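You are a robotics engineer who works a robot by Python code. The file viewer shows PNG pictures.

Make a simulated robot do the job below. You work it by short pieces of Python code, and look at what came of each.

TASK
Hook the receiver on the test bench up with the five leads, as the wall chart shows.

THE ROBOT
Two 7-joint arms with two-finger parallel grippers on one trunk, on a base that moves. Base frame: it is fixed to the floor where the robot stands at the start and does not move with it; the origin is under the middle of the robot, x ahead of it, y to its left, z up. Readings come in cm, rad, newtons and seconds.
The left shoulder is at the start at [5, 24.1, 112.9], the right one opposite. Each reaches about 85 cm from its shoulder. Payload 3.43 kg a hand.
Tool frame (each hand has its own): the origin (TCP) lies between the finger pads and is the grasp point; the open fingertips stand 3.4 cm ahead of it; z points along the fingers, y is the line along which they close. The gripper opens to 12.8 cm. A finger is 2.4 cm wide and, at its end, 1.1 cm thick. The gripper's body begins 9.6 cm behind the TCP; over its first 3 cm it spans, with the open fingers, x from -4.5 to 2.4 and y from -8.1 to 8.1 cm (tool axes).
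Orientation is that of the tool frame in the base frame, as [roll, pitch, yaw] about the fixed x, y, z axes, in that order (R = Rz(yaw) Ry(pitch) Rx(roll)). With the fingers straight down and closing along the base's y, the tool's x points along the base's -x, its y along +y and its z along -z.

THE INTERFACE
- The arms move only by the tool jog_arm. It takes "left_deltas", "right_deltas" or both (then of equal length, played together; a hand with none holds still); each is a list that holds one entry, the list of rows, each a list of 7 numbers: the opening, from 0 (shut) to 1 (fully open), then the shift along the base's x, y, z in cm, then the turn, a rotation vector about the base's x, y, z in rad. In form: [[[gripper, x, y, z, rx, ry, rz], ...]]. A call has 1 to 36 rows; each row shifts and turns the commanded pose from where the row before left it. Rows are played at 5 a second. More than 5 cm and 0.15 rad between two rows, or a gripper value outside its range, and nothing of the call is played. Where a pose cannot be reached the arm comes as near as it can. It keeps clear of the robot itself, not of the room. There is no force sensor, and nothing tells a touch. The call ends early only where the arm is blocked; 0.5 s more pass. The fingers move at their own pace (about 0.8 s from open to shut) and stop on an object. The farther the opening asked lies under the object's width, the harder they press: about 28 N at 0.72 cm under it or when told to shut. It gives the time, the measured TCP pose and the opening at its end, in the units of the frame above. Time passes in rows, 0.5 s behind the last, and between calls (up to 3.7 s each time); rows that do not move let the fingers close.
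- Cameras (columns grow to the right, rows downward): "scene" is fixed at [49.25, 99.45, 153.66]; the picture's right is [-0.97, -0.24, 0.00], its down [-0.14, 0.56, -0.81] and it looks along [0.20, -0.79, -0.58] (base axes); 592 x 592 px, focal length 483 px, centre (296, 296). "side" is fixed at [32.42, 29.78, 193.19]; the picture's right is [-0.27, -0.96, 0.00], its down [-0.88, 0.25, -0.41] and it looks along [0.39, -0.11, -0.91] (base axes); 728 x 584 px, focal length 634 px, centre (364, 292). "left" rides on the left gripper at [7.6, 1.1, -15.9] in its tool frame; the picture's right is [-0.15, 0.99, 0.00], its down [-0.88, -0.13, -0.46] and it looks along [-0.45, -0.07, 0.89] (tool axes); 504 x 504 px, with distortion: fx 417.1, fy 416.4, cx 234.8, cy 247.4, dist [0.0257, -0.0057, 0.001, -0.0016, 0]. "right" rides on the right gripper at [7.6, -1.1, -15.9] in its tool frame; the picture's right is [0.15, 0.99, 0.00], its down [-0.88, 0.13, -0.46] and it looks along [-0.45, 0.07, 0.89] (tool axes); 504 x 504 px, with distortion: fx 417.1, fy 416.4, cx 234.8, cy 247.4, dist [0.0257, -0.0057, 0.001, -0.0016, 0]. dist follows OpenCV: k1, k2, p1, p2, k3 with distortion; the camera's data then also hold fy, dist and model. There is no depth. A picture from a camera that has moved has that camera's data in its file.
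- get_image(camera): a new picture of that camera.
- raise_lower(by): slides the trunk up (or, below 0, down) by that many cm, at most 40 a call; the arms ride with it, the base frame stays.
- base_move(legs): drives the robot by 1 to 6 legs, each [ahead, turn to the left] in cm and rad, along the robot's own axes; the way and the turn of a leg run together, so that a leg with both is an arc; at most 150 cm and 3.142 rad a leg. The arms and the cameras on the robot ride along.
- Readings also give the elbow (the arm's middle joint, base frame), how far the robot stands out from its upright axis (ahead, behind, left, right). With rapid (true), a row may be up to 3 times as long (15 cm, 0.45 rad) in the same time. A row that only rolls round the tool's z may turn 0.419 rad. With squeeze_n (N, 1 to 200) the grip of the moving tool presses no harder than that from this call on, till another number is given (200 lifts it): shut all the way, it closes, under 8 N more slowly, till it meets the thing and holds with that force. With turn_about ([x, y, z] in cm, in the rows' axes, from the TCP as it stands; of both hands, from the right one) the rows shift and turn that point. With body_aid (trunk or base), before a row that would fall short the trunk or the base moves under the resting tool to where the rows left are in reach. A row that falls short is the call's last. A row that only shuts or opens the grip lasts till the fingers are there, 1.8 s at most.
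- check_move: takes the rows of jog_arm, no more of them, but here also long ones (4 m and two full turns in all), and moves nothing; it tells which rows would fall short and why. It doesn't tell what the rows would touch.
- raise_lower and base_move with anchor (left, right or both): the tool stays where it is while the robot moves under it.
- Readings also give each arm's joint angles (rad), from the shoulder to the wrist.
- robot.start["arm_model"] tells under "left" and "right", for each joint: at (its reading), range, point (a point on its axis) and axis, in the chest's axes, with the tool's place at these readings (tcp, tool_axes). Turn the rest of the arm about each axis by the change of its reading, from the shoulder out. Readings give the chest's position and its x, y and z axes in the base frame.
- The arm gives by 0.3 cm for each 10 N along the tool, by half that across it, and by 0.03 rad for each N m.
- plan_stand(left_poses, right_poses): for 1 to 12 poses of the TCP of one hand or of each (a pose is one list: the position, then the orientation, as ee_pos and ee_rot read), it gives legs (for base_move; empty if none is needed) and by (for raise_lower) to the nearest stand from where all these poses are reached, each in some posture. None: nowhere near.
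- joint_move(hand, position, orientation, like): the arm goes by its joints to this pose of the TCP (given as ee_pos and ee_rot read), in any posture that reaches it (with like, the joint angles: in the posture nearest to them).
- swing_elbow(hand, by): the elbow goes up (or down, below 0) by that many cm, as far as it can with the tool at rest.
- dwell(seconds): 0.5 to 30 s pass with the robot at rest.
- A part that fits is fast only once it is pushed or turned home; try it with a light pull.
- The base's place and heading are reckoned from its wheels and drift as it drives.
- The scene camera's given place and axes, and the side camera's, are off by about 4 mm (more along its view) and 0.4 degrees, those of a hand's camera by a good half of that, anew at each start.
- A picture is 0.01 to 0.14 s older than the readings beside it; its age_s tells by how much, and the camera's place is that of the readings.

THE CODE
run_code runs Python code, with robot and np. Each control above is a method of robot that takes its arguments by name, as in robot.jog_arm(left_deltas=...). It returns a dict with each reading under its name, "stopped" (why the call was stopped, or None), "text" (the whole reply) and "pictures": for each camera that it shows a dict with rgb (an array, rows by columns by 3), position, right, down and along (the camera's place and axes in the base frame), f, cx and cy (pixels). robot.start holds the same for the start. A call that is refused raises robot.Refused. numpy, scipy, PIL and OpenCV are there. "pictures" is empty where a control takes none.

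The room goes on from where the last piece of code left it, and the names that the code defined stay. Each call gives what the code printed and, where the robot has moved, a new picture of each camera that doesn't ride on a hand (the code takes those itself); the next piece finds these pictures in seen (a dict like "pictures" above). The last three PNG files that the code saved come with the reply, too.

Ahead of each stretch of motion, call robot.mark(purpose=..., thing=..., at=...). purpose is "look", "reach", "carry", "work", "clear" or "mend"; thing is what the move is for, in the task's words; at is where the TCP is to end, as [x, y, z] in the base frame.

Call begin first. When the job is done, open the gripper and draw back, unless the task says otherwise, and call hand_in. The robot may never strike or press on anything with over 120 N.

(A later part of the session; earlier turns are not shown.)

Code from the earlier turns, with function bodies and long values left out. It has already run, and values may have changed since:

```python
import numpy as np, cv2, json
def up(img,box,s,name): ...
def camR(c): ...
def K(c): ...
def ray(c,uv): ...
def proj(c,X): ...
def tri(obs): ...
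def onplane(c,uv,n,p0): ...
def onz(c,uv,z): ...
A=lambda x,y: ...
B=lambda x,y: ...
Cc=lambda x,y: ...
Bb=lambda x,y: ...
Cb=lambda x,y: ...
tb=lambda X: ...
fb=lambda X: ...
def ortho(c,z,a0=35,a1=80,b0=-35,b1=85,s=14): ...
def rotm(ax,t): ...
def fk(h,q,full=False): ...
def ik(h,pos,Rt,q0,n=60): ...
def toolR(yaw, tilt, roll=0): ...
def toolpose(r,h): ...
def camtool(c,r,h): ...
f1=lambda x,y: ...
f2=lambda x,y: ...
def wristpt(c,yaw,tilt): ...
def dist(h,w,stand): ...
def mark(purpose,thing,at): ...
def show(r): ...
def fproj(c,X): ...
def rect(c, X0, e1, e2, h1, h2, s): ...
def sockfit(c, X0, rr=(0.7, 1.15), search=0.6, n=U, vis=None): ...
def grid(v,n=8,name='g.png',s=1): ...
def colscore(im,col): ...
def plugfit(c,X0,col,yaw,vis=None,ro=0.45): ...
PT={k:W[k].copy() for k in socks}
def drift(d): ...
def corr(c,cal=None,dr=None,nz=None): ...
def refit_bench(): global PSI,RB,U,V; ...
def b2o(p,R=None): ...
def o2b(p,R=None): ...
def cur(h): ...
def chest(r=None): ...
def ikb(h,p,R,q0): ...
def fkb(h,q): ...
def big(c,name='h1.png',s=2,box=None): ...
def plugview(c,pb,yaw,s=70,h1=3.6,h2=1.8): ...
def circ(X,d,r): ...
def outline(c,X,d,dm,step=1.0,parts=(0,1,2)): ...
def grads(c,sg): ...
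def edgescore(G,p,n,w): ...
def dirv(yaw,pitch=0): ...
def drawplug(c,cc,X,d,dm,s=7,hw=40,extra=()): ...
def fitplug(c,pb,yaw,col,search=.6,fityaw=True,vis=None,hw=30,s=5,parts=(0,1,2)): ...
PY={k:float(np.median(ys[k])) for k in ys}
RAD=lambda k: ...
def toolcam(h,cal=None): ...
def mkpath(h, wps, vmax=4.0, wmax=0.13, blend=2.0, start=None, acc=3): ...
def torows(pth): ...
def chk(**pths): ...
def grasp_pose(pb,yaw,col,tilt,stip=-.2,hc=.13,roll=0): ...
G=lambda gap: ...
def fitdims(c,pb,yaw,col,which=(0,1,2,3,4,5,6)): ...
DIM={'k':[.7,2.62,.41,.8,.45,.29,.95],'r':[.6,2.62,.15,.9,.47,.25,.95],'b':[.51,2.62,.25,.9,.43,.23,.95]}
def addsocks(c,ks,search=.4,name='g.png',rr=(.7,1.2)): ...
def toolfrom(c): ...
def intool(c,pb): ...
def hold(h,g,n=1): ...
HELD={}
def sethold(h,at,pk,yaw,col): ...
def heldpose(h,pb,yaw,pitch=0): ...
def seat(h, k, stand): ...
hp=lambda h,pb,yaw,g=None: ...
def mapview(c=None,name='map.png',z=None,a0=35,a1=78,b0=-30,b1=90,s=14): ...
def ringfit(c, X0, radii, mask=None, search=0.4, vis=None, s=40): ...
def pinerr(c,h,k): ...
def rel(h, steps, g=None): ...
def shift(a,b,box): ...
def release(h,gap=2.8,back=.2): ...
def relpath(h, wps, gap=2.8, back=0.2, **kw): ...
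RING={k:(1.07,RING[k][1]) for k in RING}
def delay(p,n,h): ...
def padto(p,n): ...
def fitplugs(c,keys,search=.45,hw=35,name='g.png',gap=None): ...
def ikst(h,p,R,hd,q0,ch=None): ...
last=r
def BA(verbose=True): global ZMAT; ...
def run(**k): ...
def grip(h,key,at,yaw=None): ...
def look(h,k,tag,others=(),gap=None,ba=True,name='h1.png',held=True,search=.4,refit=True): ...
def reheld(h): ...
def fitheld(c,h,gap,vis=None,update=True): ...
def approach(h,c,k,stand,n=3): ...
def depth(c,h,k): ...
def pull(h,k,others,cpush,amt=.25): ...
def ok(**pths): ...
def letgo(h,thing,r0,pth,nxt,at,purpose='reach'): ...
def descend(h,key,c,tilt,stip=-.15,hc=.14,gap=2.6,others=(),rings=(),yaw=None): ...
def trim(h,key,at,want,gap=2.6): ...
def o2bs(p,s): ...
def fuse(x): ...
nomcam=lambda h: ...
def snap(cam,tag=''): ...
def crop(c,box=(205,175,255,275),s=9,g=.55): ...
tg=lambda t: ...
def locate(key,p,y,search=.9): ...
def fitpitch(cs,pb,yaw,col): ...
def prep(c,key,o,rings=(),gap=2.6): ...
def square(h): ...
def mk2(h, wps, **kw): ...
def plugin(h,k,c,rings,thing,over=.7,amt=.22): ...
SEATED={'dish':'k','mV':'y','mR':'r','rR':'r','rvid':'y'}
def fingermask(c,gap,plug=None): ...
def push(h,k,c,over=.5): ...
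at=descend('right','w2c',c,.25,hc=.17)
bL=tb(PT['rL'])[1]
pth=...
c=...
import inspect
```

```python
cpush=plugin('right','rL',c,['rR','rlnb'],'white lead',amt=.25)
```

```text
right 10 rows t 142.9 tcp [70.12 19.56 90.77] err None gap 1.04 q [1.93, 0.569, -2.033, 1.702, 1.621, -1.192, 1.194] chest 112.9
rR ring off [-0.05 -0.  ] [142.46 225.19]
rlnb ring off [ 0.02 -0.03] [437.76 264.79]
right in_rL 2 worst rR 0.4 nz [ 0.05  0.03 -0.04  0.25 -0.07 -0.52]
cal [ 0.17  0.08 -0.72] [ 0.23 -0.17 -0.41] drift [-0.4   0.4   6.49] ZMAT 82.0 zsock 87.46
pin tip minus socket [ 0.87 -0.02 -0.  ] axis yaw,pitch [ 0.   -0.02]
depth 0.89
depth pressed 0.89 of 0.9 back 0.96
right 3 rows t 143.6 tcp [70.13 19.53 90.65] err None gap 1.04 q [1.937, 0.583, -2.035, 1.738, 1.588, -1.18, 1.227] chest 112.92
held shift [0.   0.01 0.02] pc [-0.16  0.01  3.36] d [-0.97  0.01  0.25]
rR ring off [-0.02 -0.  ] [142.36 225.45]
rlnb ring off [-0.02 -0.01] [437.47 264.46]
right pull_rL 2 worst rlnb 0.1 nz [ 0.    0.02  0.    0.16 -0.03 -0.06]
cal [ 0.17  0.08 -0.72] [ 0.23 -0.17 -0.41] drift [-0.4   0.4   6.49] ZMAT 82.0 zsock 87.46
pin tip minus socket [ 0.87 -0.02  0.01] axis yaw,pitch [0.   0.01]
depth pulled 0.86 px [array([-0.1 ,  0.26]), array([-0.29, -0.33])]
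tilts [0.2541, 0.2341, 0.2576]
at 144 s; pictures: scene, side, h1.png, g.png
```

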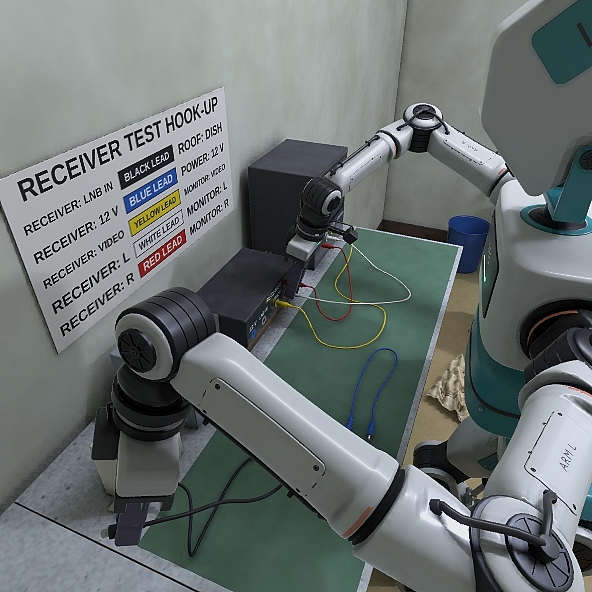

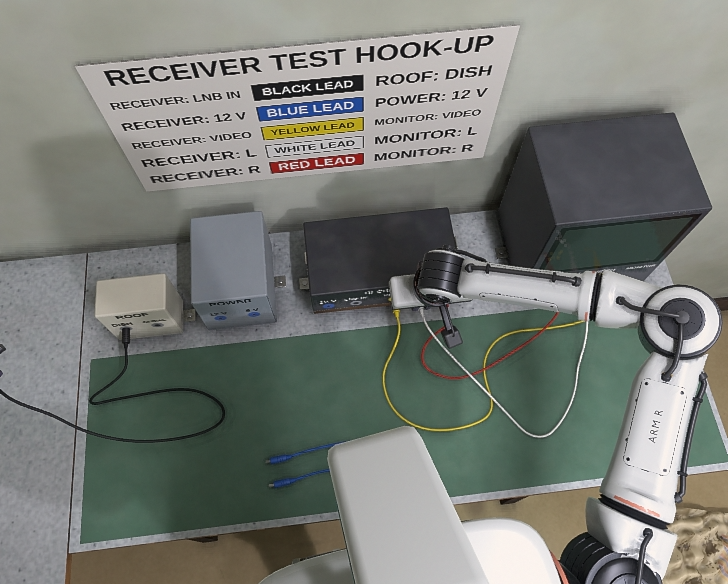

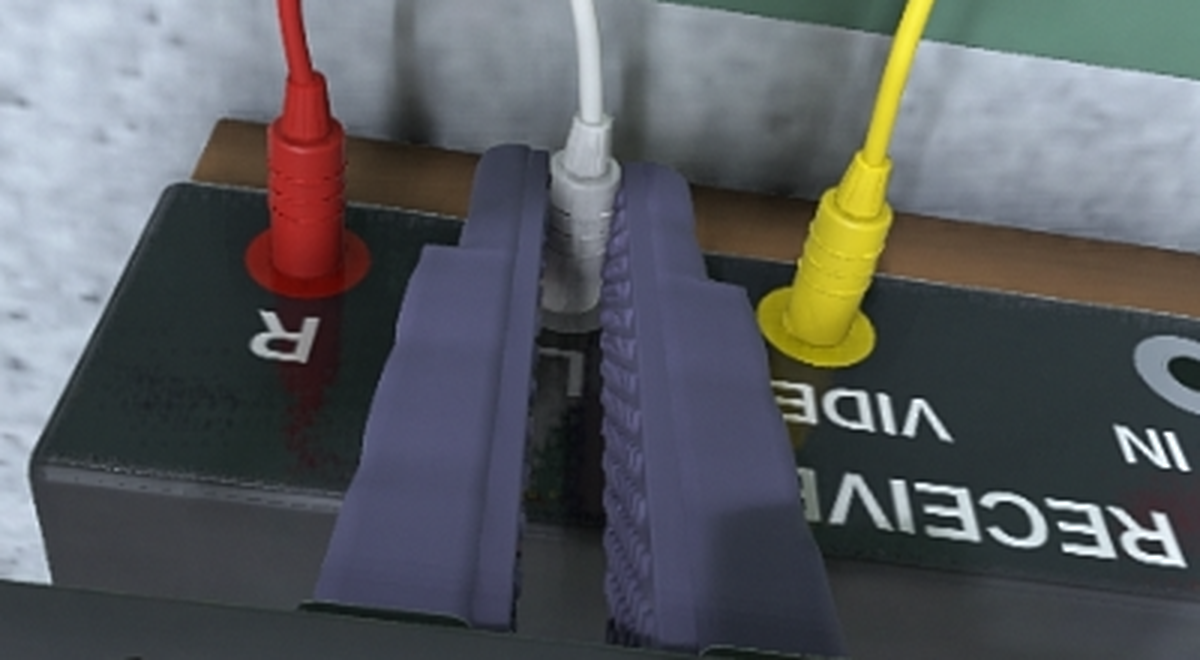

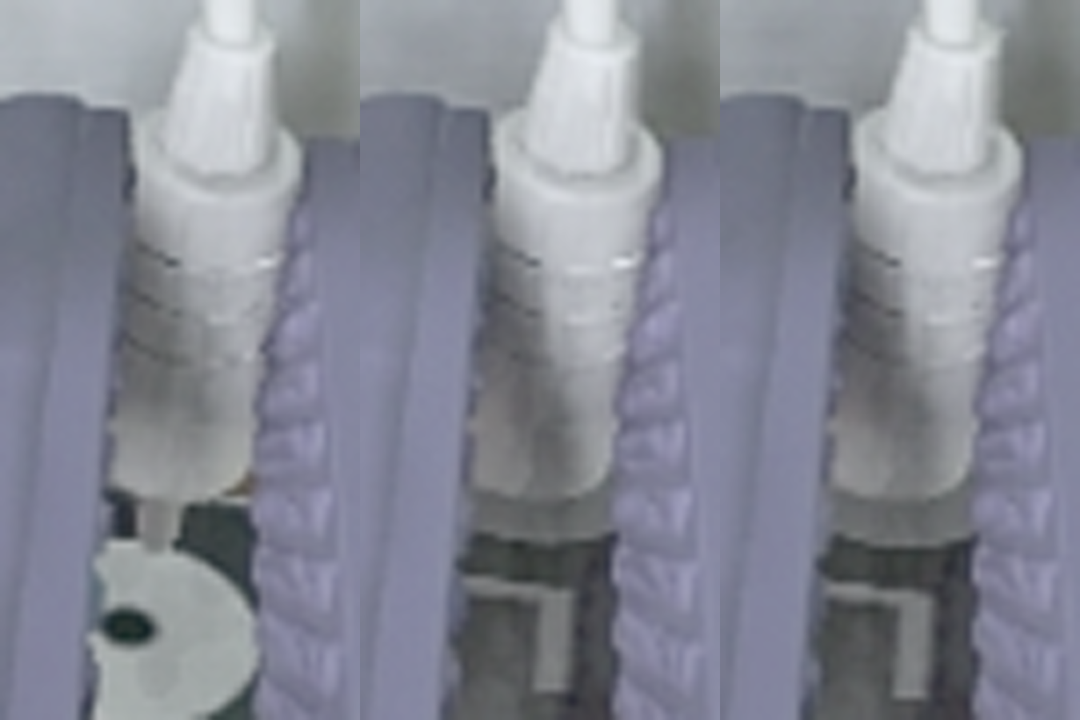

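```python
SEATED['rL']='w'
sd=snap('side');mapview(sd,b0=-30,b1=95,a0=35,s=10)
cl=snap('left','hold_k');big(cl,'h1.png',1.8)
HELD['left']['uv']=fproj(toolcam('left'),HELD['left']['pc']);print(HELD['left']['pc'],HELD['left']['d']);reheld('left');square('left');print(HELD['left']['pc'],HELD['left']['d'])
vis=[];fitheld(cl,'left',last['left_finger_gap'],vis,update=False);grid(vis,1,'g0.png',.7)
print(DIM, RING)
print({k:tb(PT[k]) for k in ('rlnb','r12','p12','p5','dish','b1','b2')})
```

```text
[-0.51  0.04  3.23] [-0.96  0.01  0.3 ]
[-0.49  0.02  3.17] [-0.96  0.    0.3 ]
held shift [0.02 0.   0.02] pc [-0.51  0.02  3.18] d [-0.95  0.01  0.29]
{'k': [0.7, 2.62, 0.41, 0.8, 0.45, 0.29, 0.95], 'r': [0.6, 2.62, 0.15, 0.9, 0.47, 0.25, 0.95], 'b': [0.54, 2.62, 0.26, 0.92, 0.46, 0.24, 0.95], 'y': [0.6, 2.62, 0.15, 0.9, 0.47, 0.25, 0.95], 'w': [0.6, 2.62, 0.15, 0.9, 0.47, 0.25, 0.95]} {'dish': (1.07, 0.45), 'aerial': (1.07, 0.45), 'p12': (1.07, 0.28), 'p5': (1.07, 0.28), 'r12': (1.07, 0.28), 'rlnb': (1.07, 0.45), 'rvid': (1.07, 0.2), 'rL': (1.07, 0.2), 'rR': (1.07, 0.2), 'mR': (1.07, 0.2), 'mL': (1.07, 0.2), 'mV': (1.07, 0.2)}
{'rlnb': array([72.43, 31.03, 87.46]), 'r12': array([72.43, 36.03, 87.46]), 'p12': array([72.43, 55.52, 87.46]), 'p5': array([72.43, 49.55, 87.46]), 'dish': array([72.42, 72.34, 87.46]), 'b1': array([47.28, 47.33, 82.53]), 'b2': array([43.29, 46.96, 82.52])}
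at 144 s; pictures: map.png, h1.png, g0.png
```

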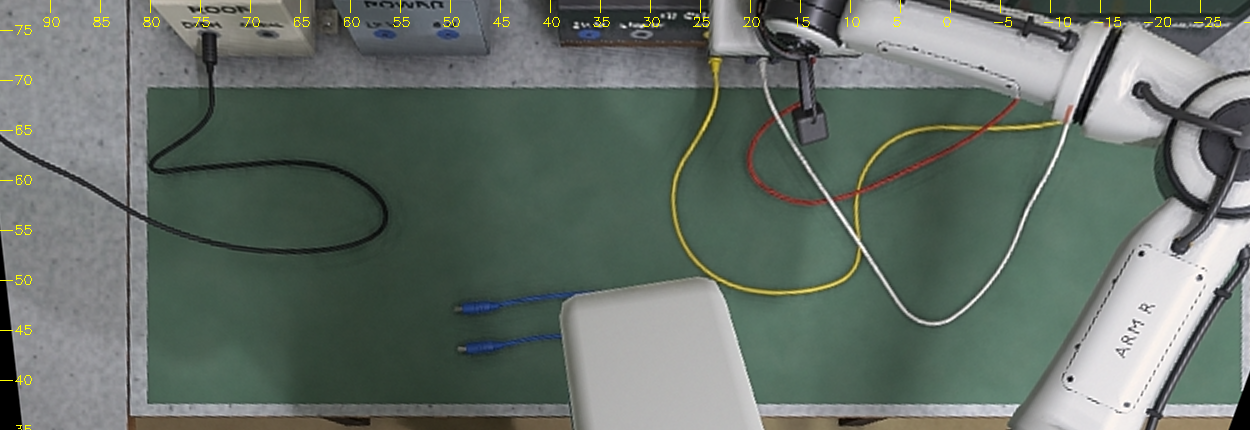

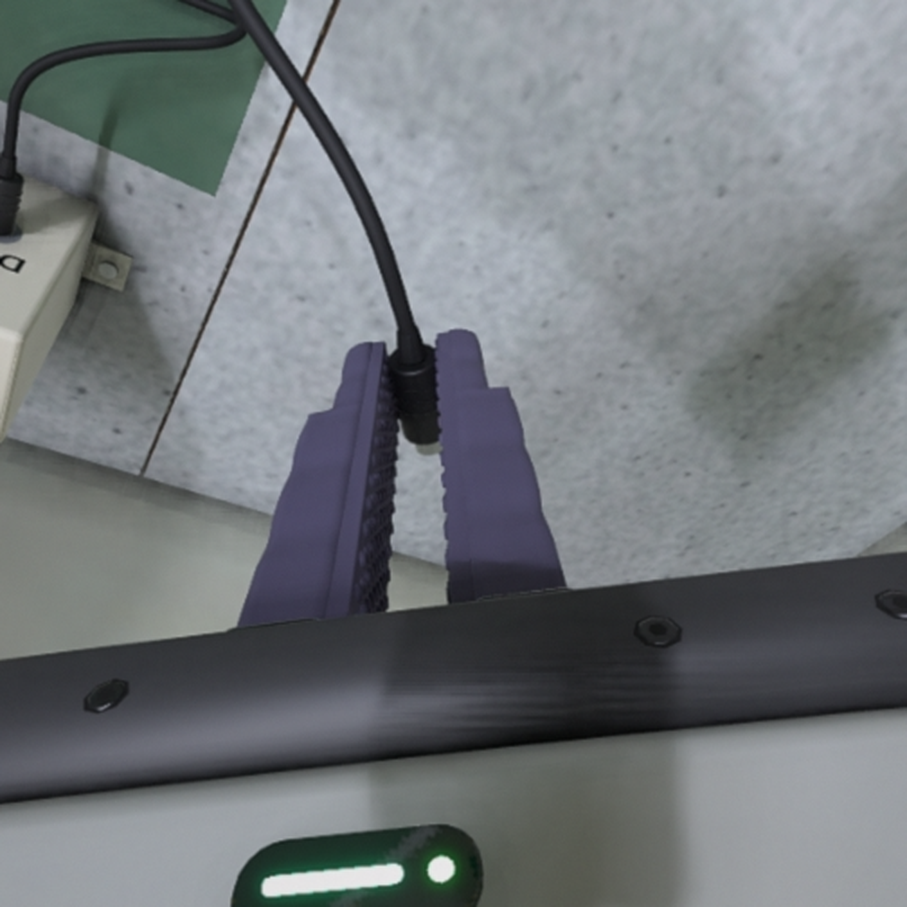

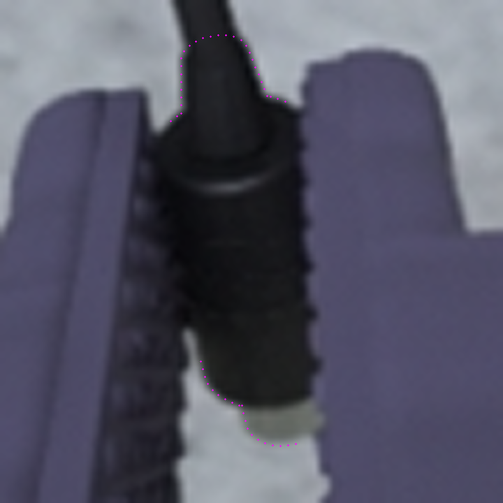

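```python
p0,R0=cur('right')
wr=[(p0-R0[:,2]*5,None,None),((64,14,99.5),None,None),((50,-8,102),toolR(0.1,.15),None)]
r0,pr=relpath('right',wr,gap=2.6,blend=3)
sk=seat('left','rlnb',1.1)
wl=[hp('left',(63,66,101),.25),hp('left',(65,44,95),0),hp('left',(sk[0]-1.2,sk[1]+1.2,89.5),0),hp('left',sk,0)]
pl=mkpath('left',wl,vmax=4,blend=3);pl=padto(pl,len(pl[1])+1)
prp=padto(pr,len(pl[1]));print(len(pr[1]),len(pl[1]))
chk(left=pl,right=prp)
for a,b in zip(pl[1],prp[1]): print(a[0],b[0])
```

```text
12 18
every row is in reach
[ 60.16  84.88 105.93] [69.74 19.44 91.86]
[ 60.36  82.27 105.65] [68.87 19.04 94.11]
[ 60.66  78.35 105.24] [67.08 17.42 96.74]
[ 60.97  74.43 104.82] [64.89 14.88 98.55]
[ 61.27  70.52 104.39] [62.71 11.88 99.6 ]
[ 61.58  66.62 103.86] [ 60.58   8.61 100.1 ]
[ 61.91  62.78 103.05] [ 58.46   5.29 100.49]
[ 62.25  58.98 102.04] [ 56.34   1.97 100.87]
[ 62.59  55.18 100.99] [ 54.23  -1.35 101.24]
[62.93 51.39 99.94] [ 52.11  -4.68 101.62]
[63.29 47.61 98.87] [ 50.7   -6.89 101.87]
[63.79 43.9  97.65] [ 50.  -8. 102.]
[64.55 40.34 96.16] [ 50.  -8. 102.]
[65.44 36.87 94.53] [ 50.  -8. 102.]
[66.47 33.63 92.69] [ 50.  -8. 102.]
[67.34 31.83 91.18] [ 50.  -8. 102.]
[67.82 31.01 90.35] [ 50.  -8. 102.]
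[67.82 31.01 90.35] [ 50.  -8. 102.]
at 144 s; pictures: scene, side
```

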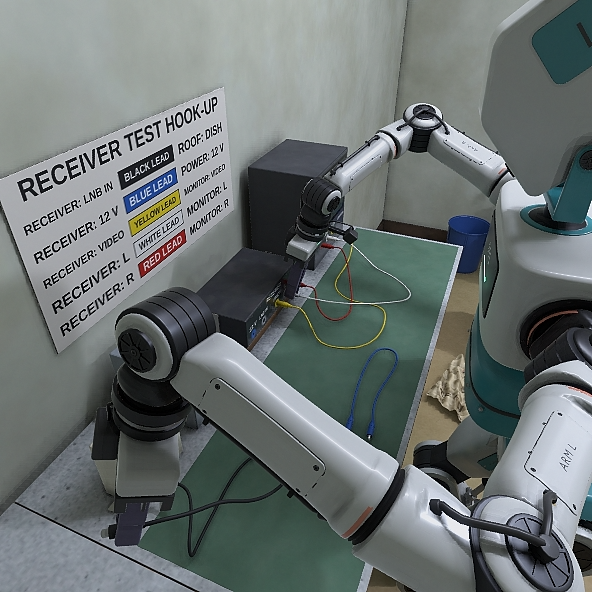

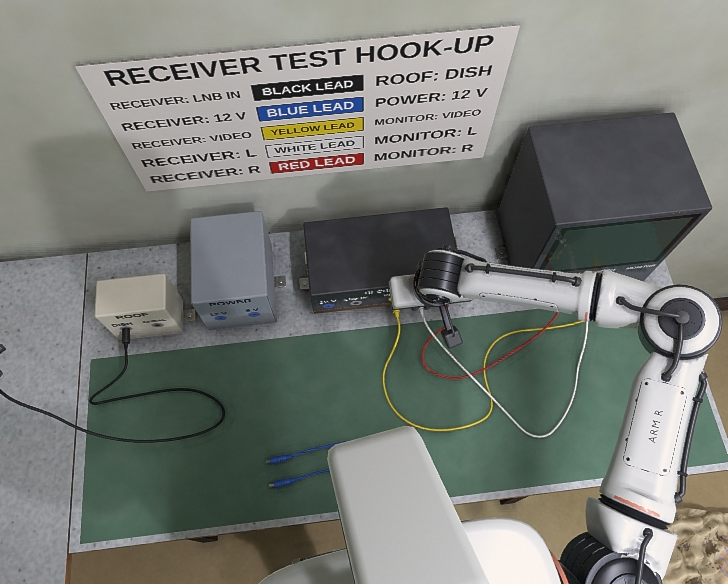

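```python
p0,R0=cur('right');mark('clear','white lead',b2o(p0-R0[:,2]*5));run(right=r0,verbose=False)
cr=snap('right','rel_rL');big(cr,'g0.png',3,(110,150,360,340));HELD['right']=None
mark('carry','black lead',b2o(pl[1][-1][0]));run(left=pl,right=prp)
c=look('left','rlnb','pre_rlnb',['rlnb','r12'],search=.5)
```

```text
left 18 rows t 148.6 tcp [67.67 31.2  90.37] err [-0.15  0.19  0.02 -0.57 -1.04 -3.76] gap 1.3 q [1.663, 0.096, -1.688, 1.456, -1.758, 1.382, -1.857] chest 112.91
right 18 rows t 148.6 tcp [ 50.15  -7.99 101.95] err [ 0.15  0.01 -0.05 -2.46  8.8  -1.82] gap 2.55 q [2.402, 1.7, -1.861, 2.231, 1.754, -1.934, 0.579] chest 112.91
held shift [0.02 0.01 0.03] pc [-0.51  0.03  3.18] d [-0.95  0.01  0.29]
rlnb ring off [ 0.03 -0.09] [239.74 261.86]
r12 ring off [ 0.07 -0.1 ] [328.5 250. ]
left pre_rlnb 2 worst r12 0.5 nz [ 0.05 -0.04  0.02  0.01 -0.18 -0.25]
cal [ 0.17  0.08 -0.7 ] [ 0.23 -0.17 -0.4 ] drift [-0.39  0.39  6.2 ] ZMAT 81.99 zsock 87.45
pin tip minus socket [-1.14  0.08  0.01] axis yaw,pitch [-0.01  0.  ]
at 149 s; pictures: scene, side, g0.png, g.png, h1.png
```

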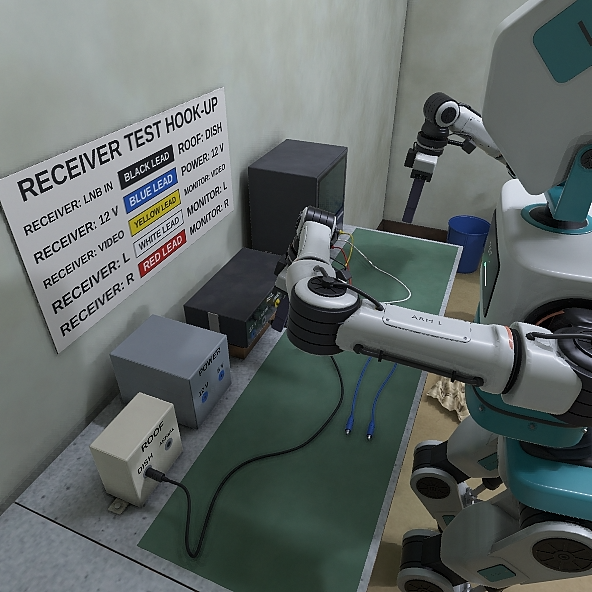

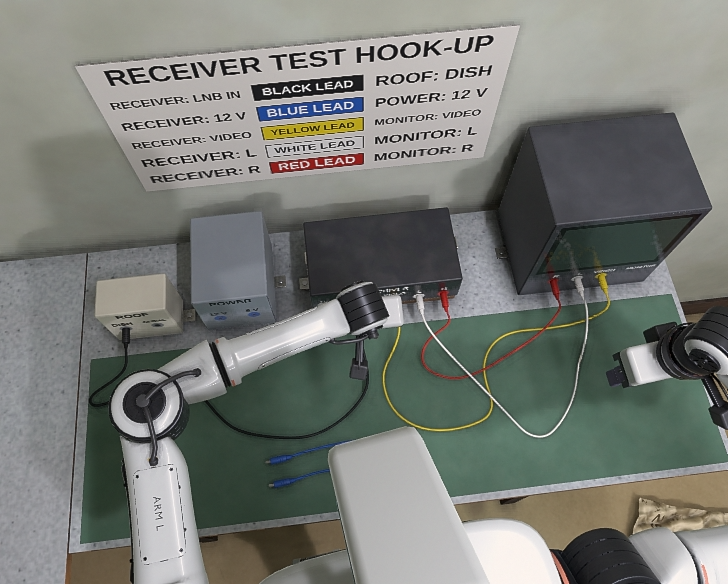

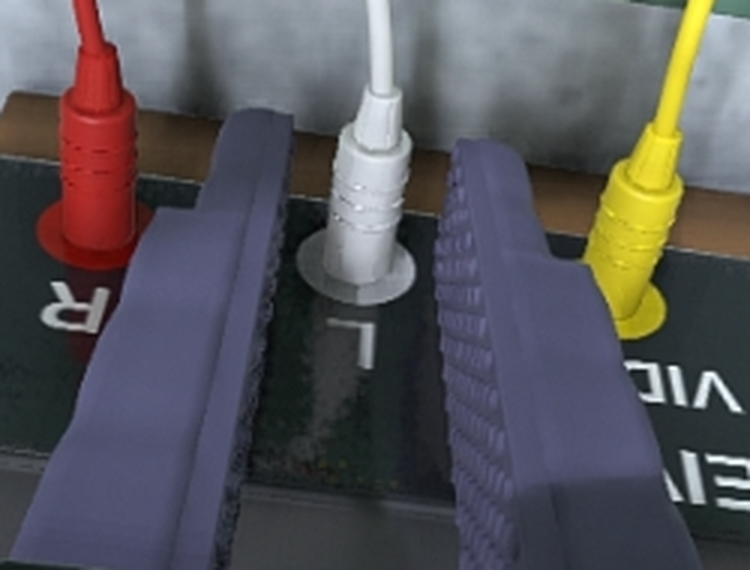

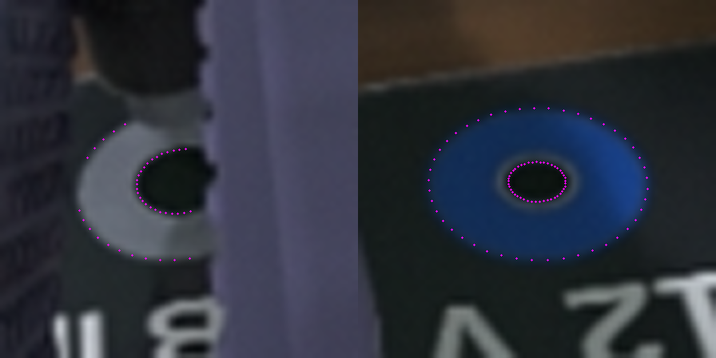

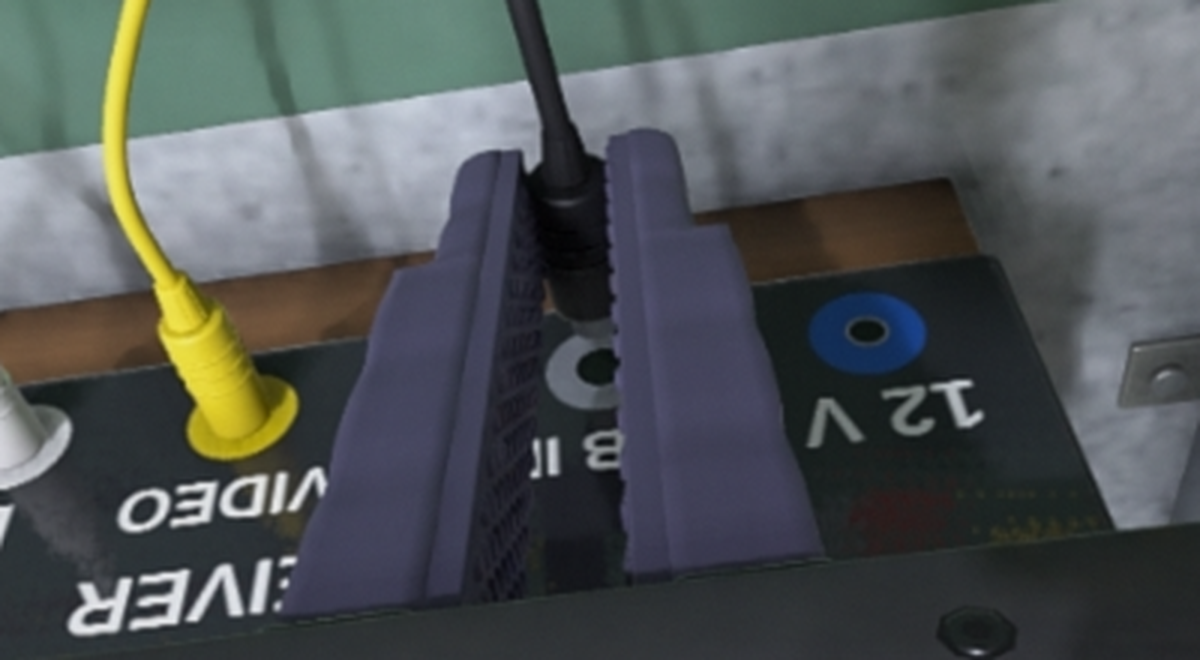

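```python
cpush=plugin('left','rlnb',c,['r12','rvid'],'black lead',over=.85,amt=.22)
```

```text
left 11 rows t 150.8 tcp [69.77 31.05 90.52] err None gap 1.3 q [1.653, 0.051, -1.681, 1.318, -1.728, 1.384, -1.951] chest 113.0
r12 ring off [0.05 0.05] [330.31 224.2 ]
rvid ring off [0.06 0.11] [109.43 255.56]
left in_rlnb 2 worst rvid 0.7 nz [-0.02 -0.03 -0.05  0.59  0.02 -0.79]
cal [ 0.17  0.08 -0.7 ] [ 0.24 -0.17 -0.41] drift [-0.39  0.39  5.82] ZMAT 81.99 zsock 87.45
pin tip minus socket [ 0.77  0.   -0.  ] axis yaw,pitch [-0.   -0.02]
depth 0.8
depth pressed 0.8 of 0.8 back 1.07
left 3 rows t 151.7 tcp [69.63 31.1  90.36] err None gap 1.3 q [1.655, 0.066, -1.686, 1.361, -1.751, 1.372, -1.918] chest 112.96
held shift [0.01 0.02 0.05] pc [-0.5   0.04  3.18] d [-0.95  0.02  0.29]
r12 ring off [0.03 0.03] [330.37 224.65]
rvid ring off [0.03 0.07] [109.44 255.24]
left pull_rlnb 2 worst rvid 0.6 nz [-0.01 -0.02 -0.04  0.52 -0.   -0.61]
cal [ 0.16  0.08 -0.69] [ 0.24 -0.17 -0.41] drift [-0.39  0.38  5.61] ZMAT 81.99 zsock 87.45
pin tip minus socket [0.76 0.   0.02] axis yaw,pitch [-0.  0.]
depth pulled 0.77 px [array([0.06, 0.45]), array([ 0.01, -0.32])]
tilts [0.3014, 0.2807, 0.3024]
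at 152 s; pictures: scene, side, h1.png, g.png
```

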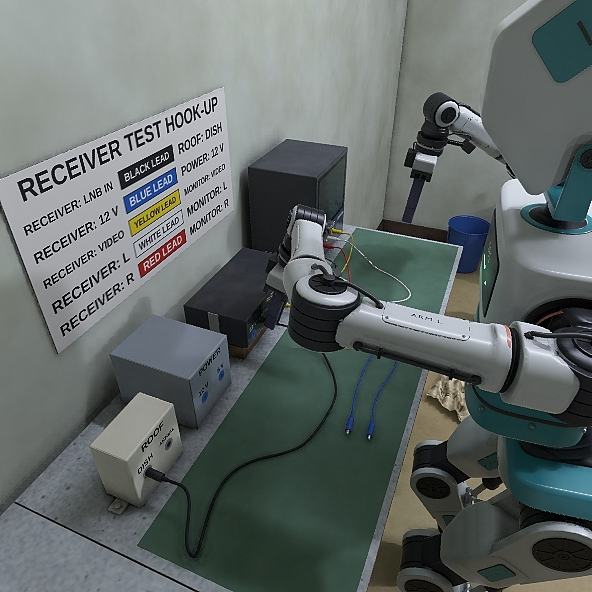

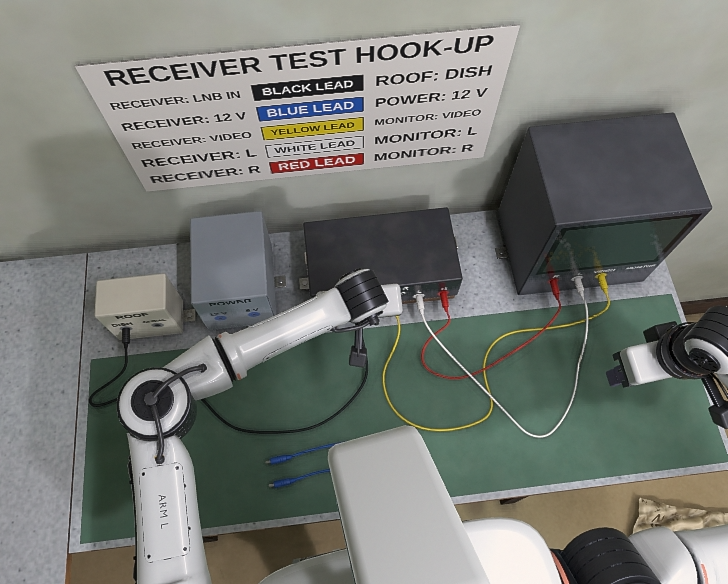

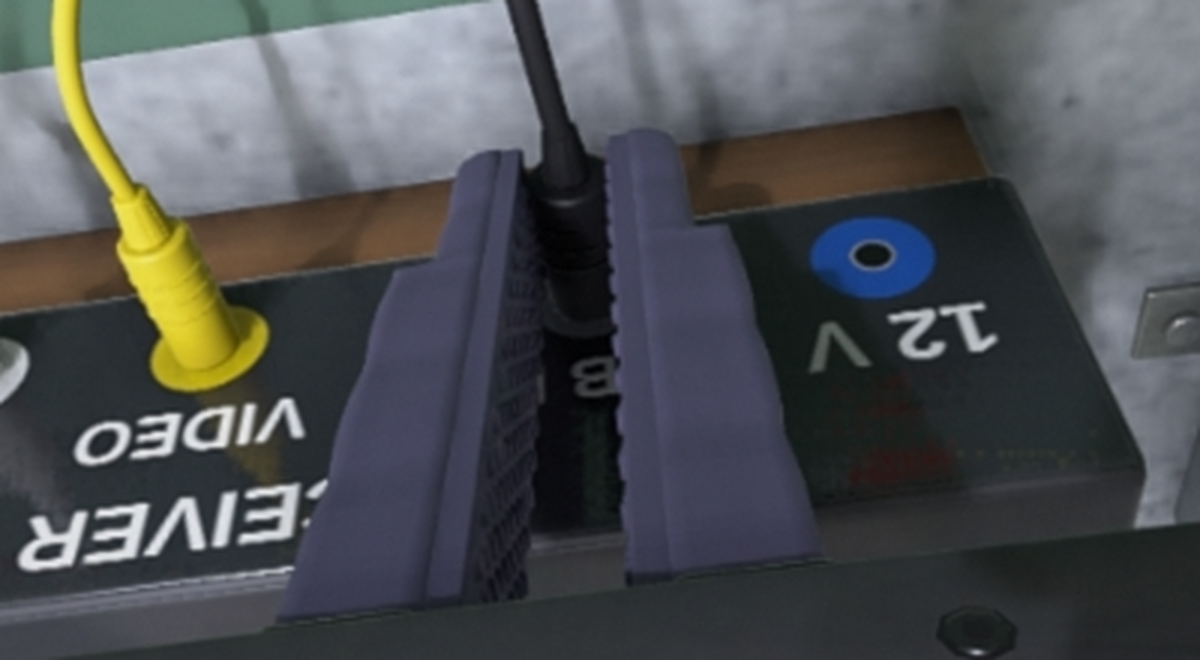

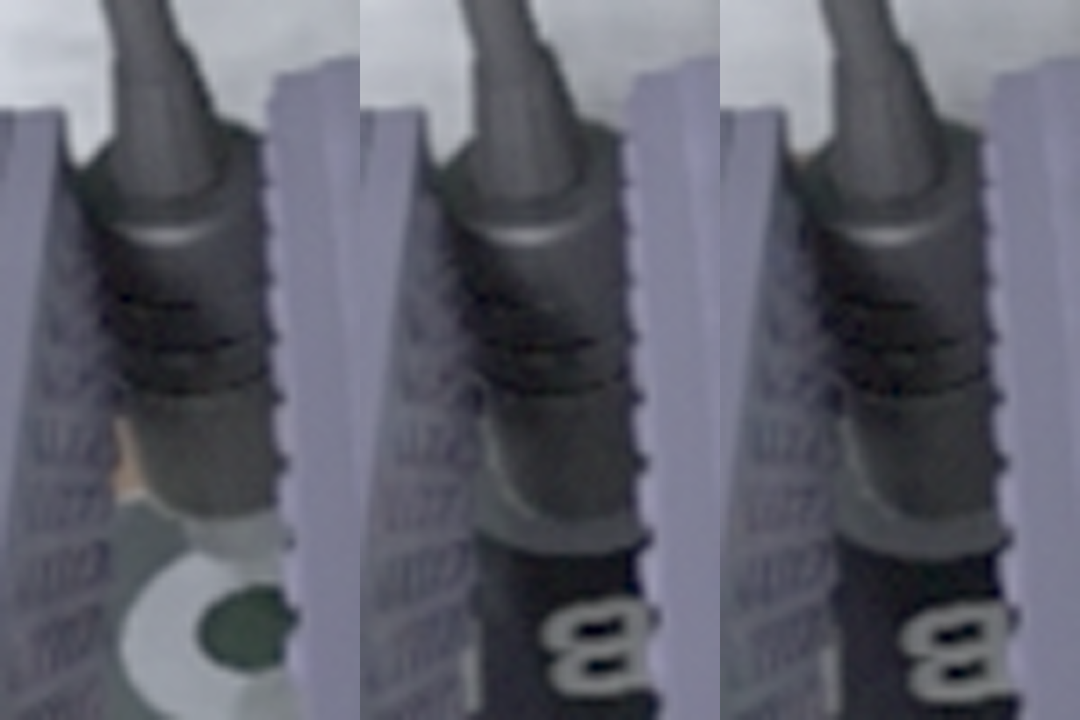

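```python
SEATED['rlnb']='k'
def crop2(c,box=(185,175,285,295),s=5,gam=.6):
    im=c['rgb'][box[1]:box[3],box[0]:box[2]].astype(float)/255
    return cv2.resize((im**gam*255).astype(np.uint8),None,fx=s,fy=s,interpolation=cv2.INTER_CUBIC)
from PIL import Image
Image.fromarray(np.hstack([crop2(tg('in_dish3')),crop2(tg('rel_dish')),crop2(tg('in_rlnb'))])).save('cmp.png')
locate('b1',(47.3,47.3),1.658);locate('b2',(43.3,46.95),1.66)
mapview(snap('side'),b0=10,b1=85,a0=35,s=14)
```

```text
b1 [47.26 47.39 82.53] 1.685241591852097
b2 [43.31 47.01 82.53] 1.6708661156809834
at 152 s; pictures: cmp.png, g.png, map.png
```

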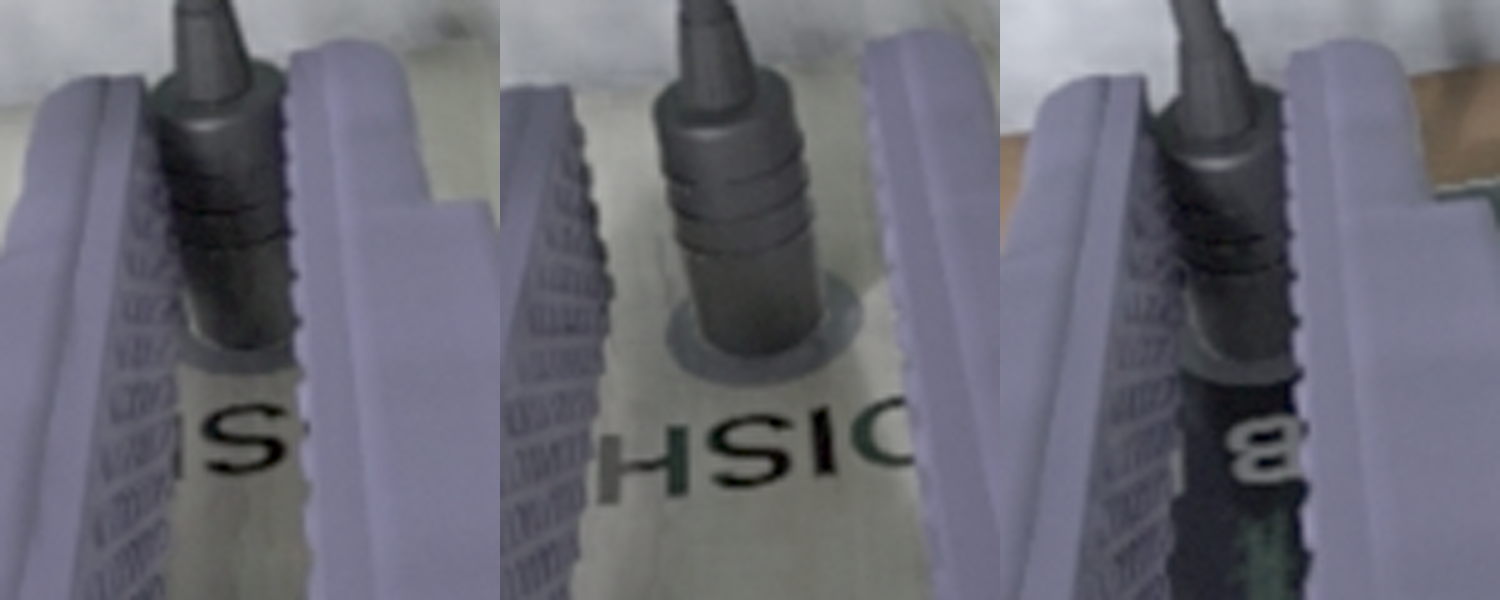

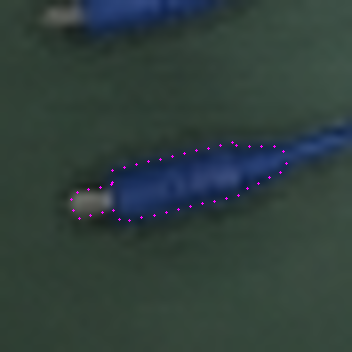

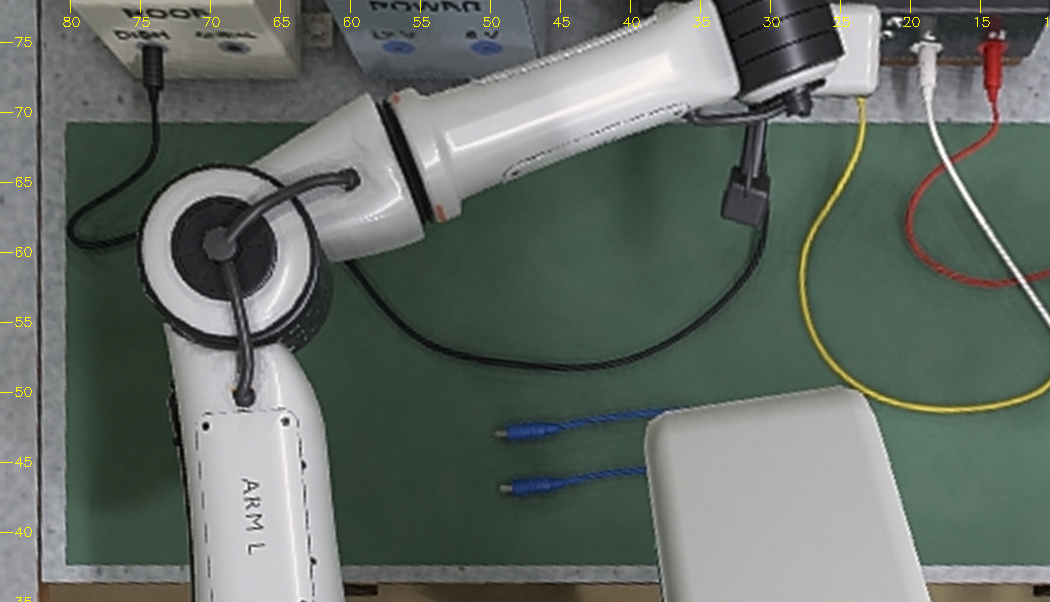

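```python
for t in ('in_dish3','in_rlnb','pull_rlnb'):
    im=tg(t)['rgb'].astype(float).mean(2)
    print(t,np.round(im[238:258,234:240].mean(1)).astype(int), round(float(np.arcsin(toolfrom(tg(t))[1][0,2])),3))
p0,R0=cur('left')
TB=.2
pg,Rg=grasp_pose(tb(PT['b1']),PY['b1'],'b',TB,stip=-.15,hc=.16);pre=pg-Rg[:,2]*6
wps=[(p0-R0[:,2]*5,None,None),((58,39,97),toolR(.8,.25),None),(pre+[.8,-.8,3],Rg,None),(pre,Rg,None)]
r0,pth=relpath('left',wps+[(pg,Rg,None)],gap=2.6,blend=3);print(len(pth[1]));chk(left=pth)
# on to the socket
pS,RS=grasp_pose(tb(PT['r12'])-[3.3,0,0],0,'b',TB,stip=-.15,hc=.16)
full=mkpath('left',wps+[(pg,Rg,None),(pg+[.5,0,5],None,None),((58,41,96),toolR(.7,TB),None),(pS,RS,None)],vmax=6,wmax=.2,blend=1);print(len(full[1]));chk(left=full)
print(pg,pre,pS)
```

```text
in_dish3 [14 13 12 11 11 11 13 19 22 22 22 26 42 46 47 48 49 36  9 16] 0.181
in_rlnb [14 14 14 13 14 14 13 13 14 19 22 23 25 20  6  4  4  4  4  4] 0.281
pull_rlnb [14 14 14 14 14 14 14 13 15 21 23 24 25 23 13  4  4  4  4  3] 0.302
19
every row is in reach
23
every row is in reach
[47.35 46.57 85.72] [47.49 45.39 91.6 ] [68.3  36.06 90.64]
at 152 s; pictures: scene, side
```

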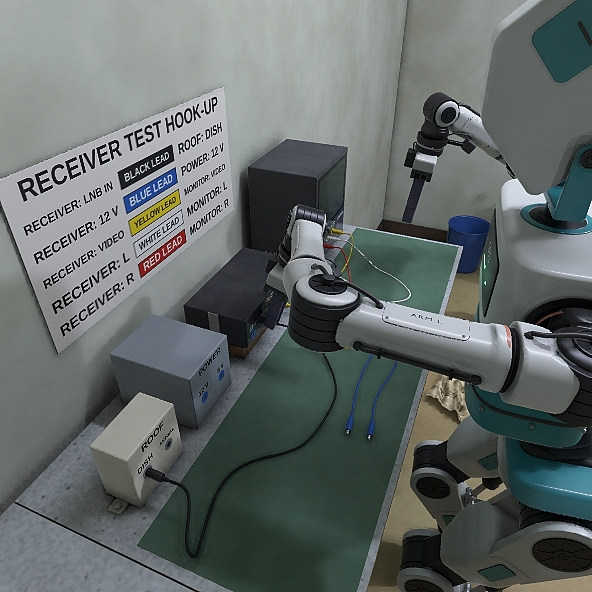

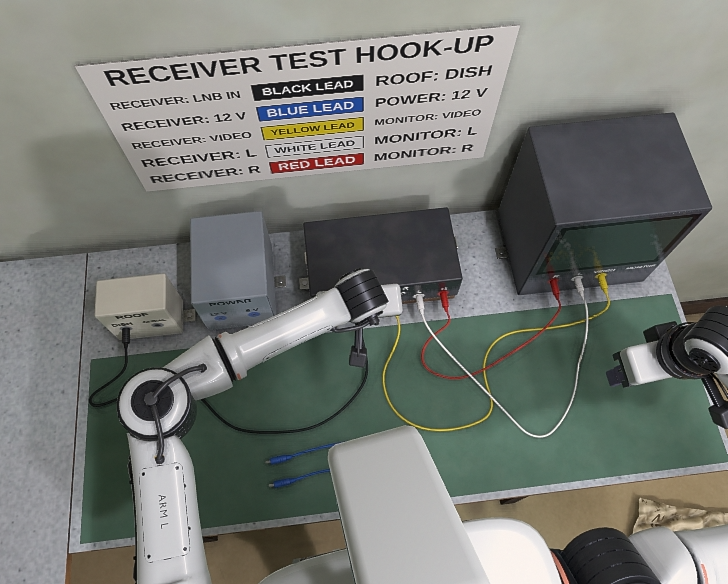

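```python
r0,pth=relpath('left',wps,gap=2.6,blend=3)
letgo('left','black lead',r0,pth,'blue lead',pg);HELD['left']=None
c=snap('left','pre_b1');o=fitplugs(c,['b1','b2']);big(c,'h1.png',1.8)
```

```text
left 18 rows t 156.9 tcp [47.45 45.54 91.61] err [-0.04  0.16  0.01  2.27 -2.3  -4.5 ] gap 2.6 q [1.785, 0.487, -1.705, 2.147, -1.414, 1.644, 0.077] chest 112.74
b1 [47.16 47.45 82.53] 1.665 was [47.26 47.39 82.53] 1.685
b2 [43.25 47.06 82.53] 1.654 was [43.31 47.01 82.53] 1.671
at 157 s; pictures: scene, side, g0.png, g.png, h1.png
```

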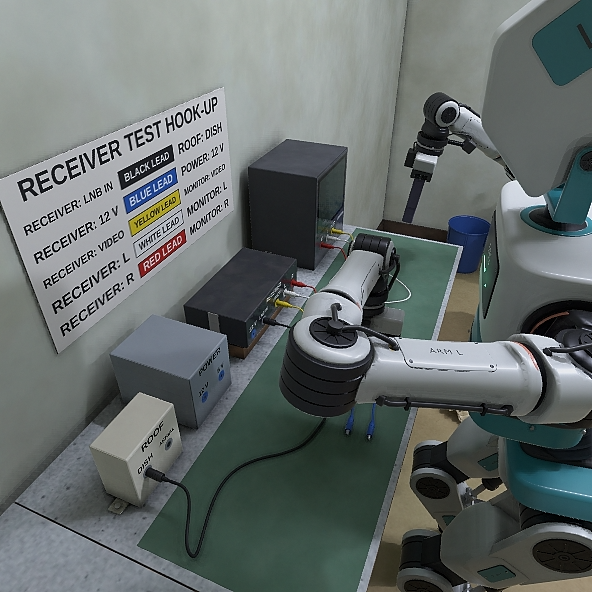

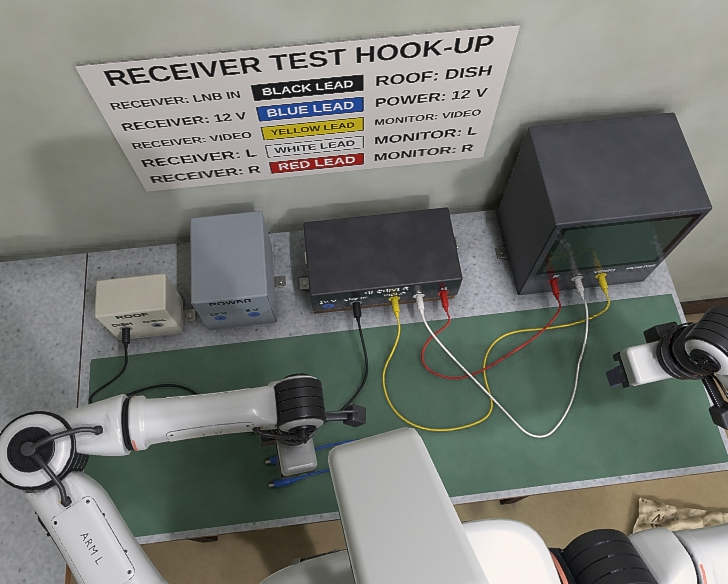

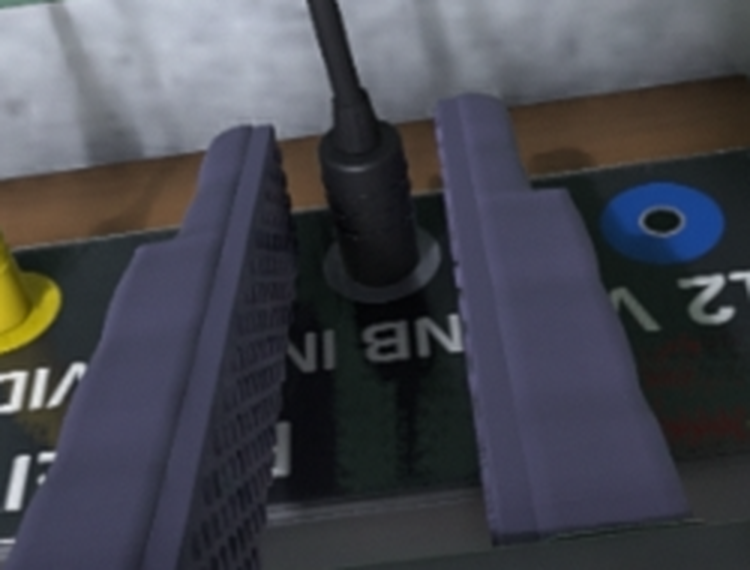

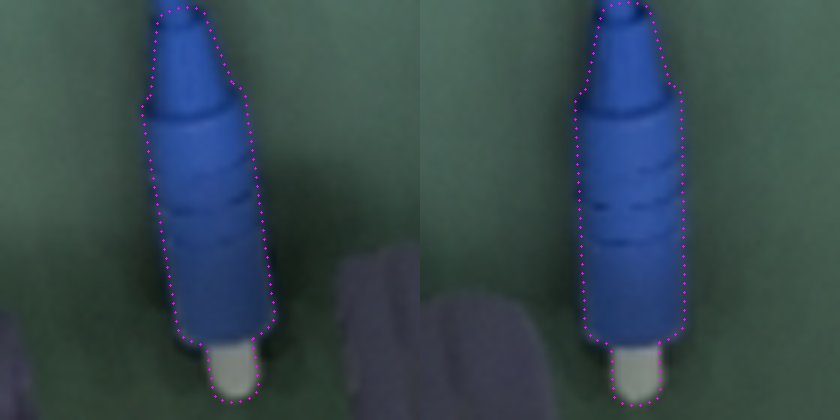

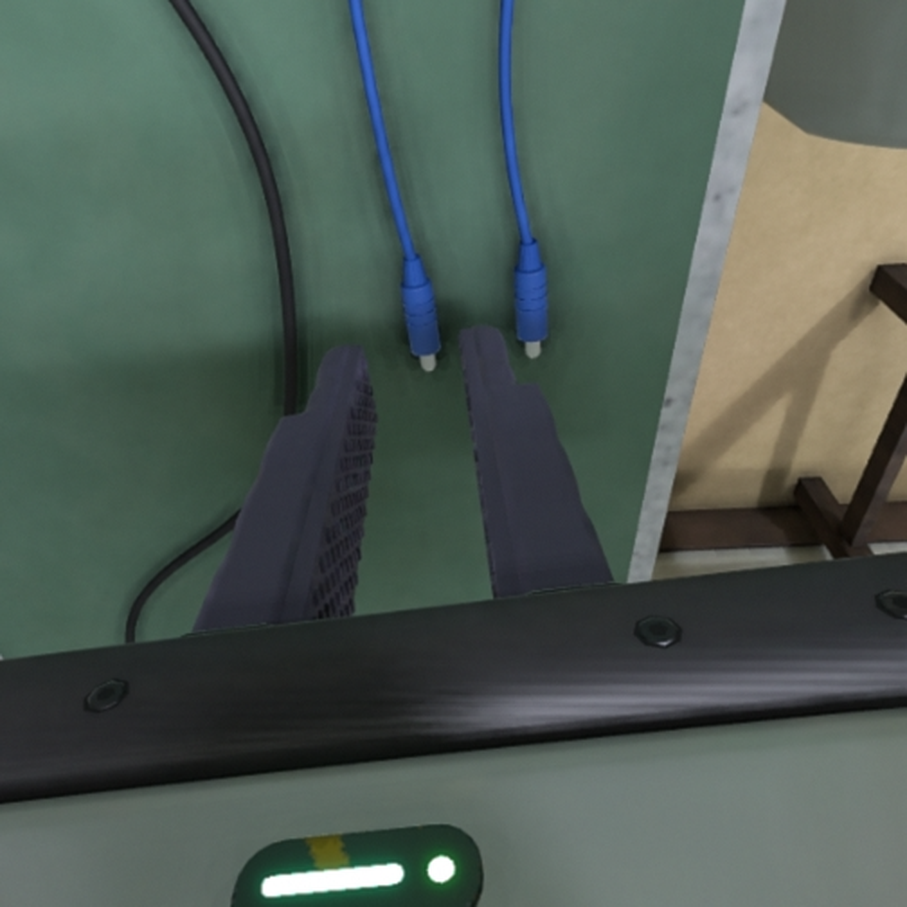

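```python
c['obs']['b2']=o['b2'][2];PY['b2']=o['b2'][1];prep(c,'b1',o)
at=descend('left','b1',c,TB,hc=.16,others=['b2'])
```

```text
left pre_b1 2 worst b1 2.1 nz [ 0.04 -0.08 -0.01 -0.37 -0.21 -0.01]
cal [ 0.16  0.08 -0.71] [ 0.24 -0.16 -0.41] drift [-0.39  0.38  5.64] ZMAT 82.0 zsock 87.46
left 6 rows t 158.5 tcp [47.2  46.59 85.66] err [-0.14  0.05 -0.04 -2.55 -4.77  4.11] gap 2.6 q [1.672, 0.515, -1.81, 2.173, -1.592, 1.562, 0.079] chest 112.74
b1 [47.2  47.39 82.52] 1.666 was [47.26 47.36 82.52] 1.665
b2 [43.3  46.96 82.53] 1.669 was [43.29 46.97 82.53] 1.654
left at_b1 2 worst b1 1.7 nz [ 0.02 -0.03  0.02 -0.04  0.2  -0.31]
cal [ 0.16  0.08 -0.72] [ 0.25 -0.16 -0.41] drift [-0.38  0.38  5.51] ZMAT 81.99 zsock 87.46
in tool [-0.26 -0.07  3.31] wanted [-0.18  0.    3.29]
at 158 s; pictures: scene, side, g.png, h1.png
```

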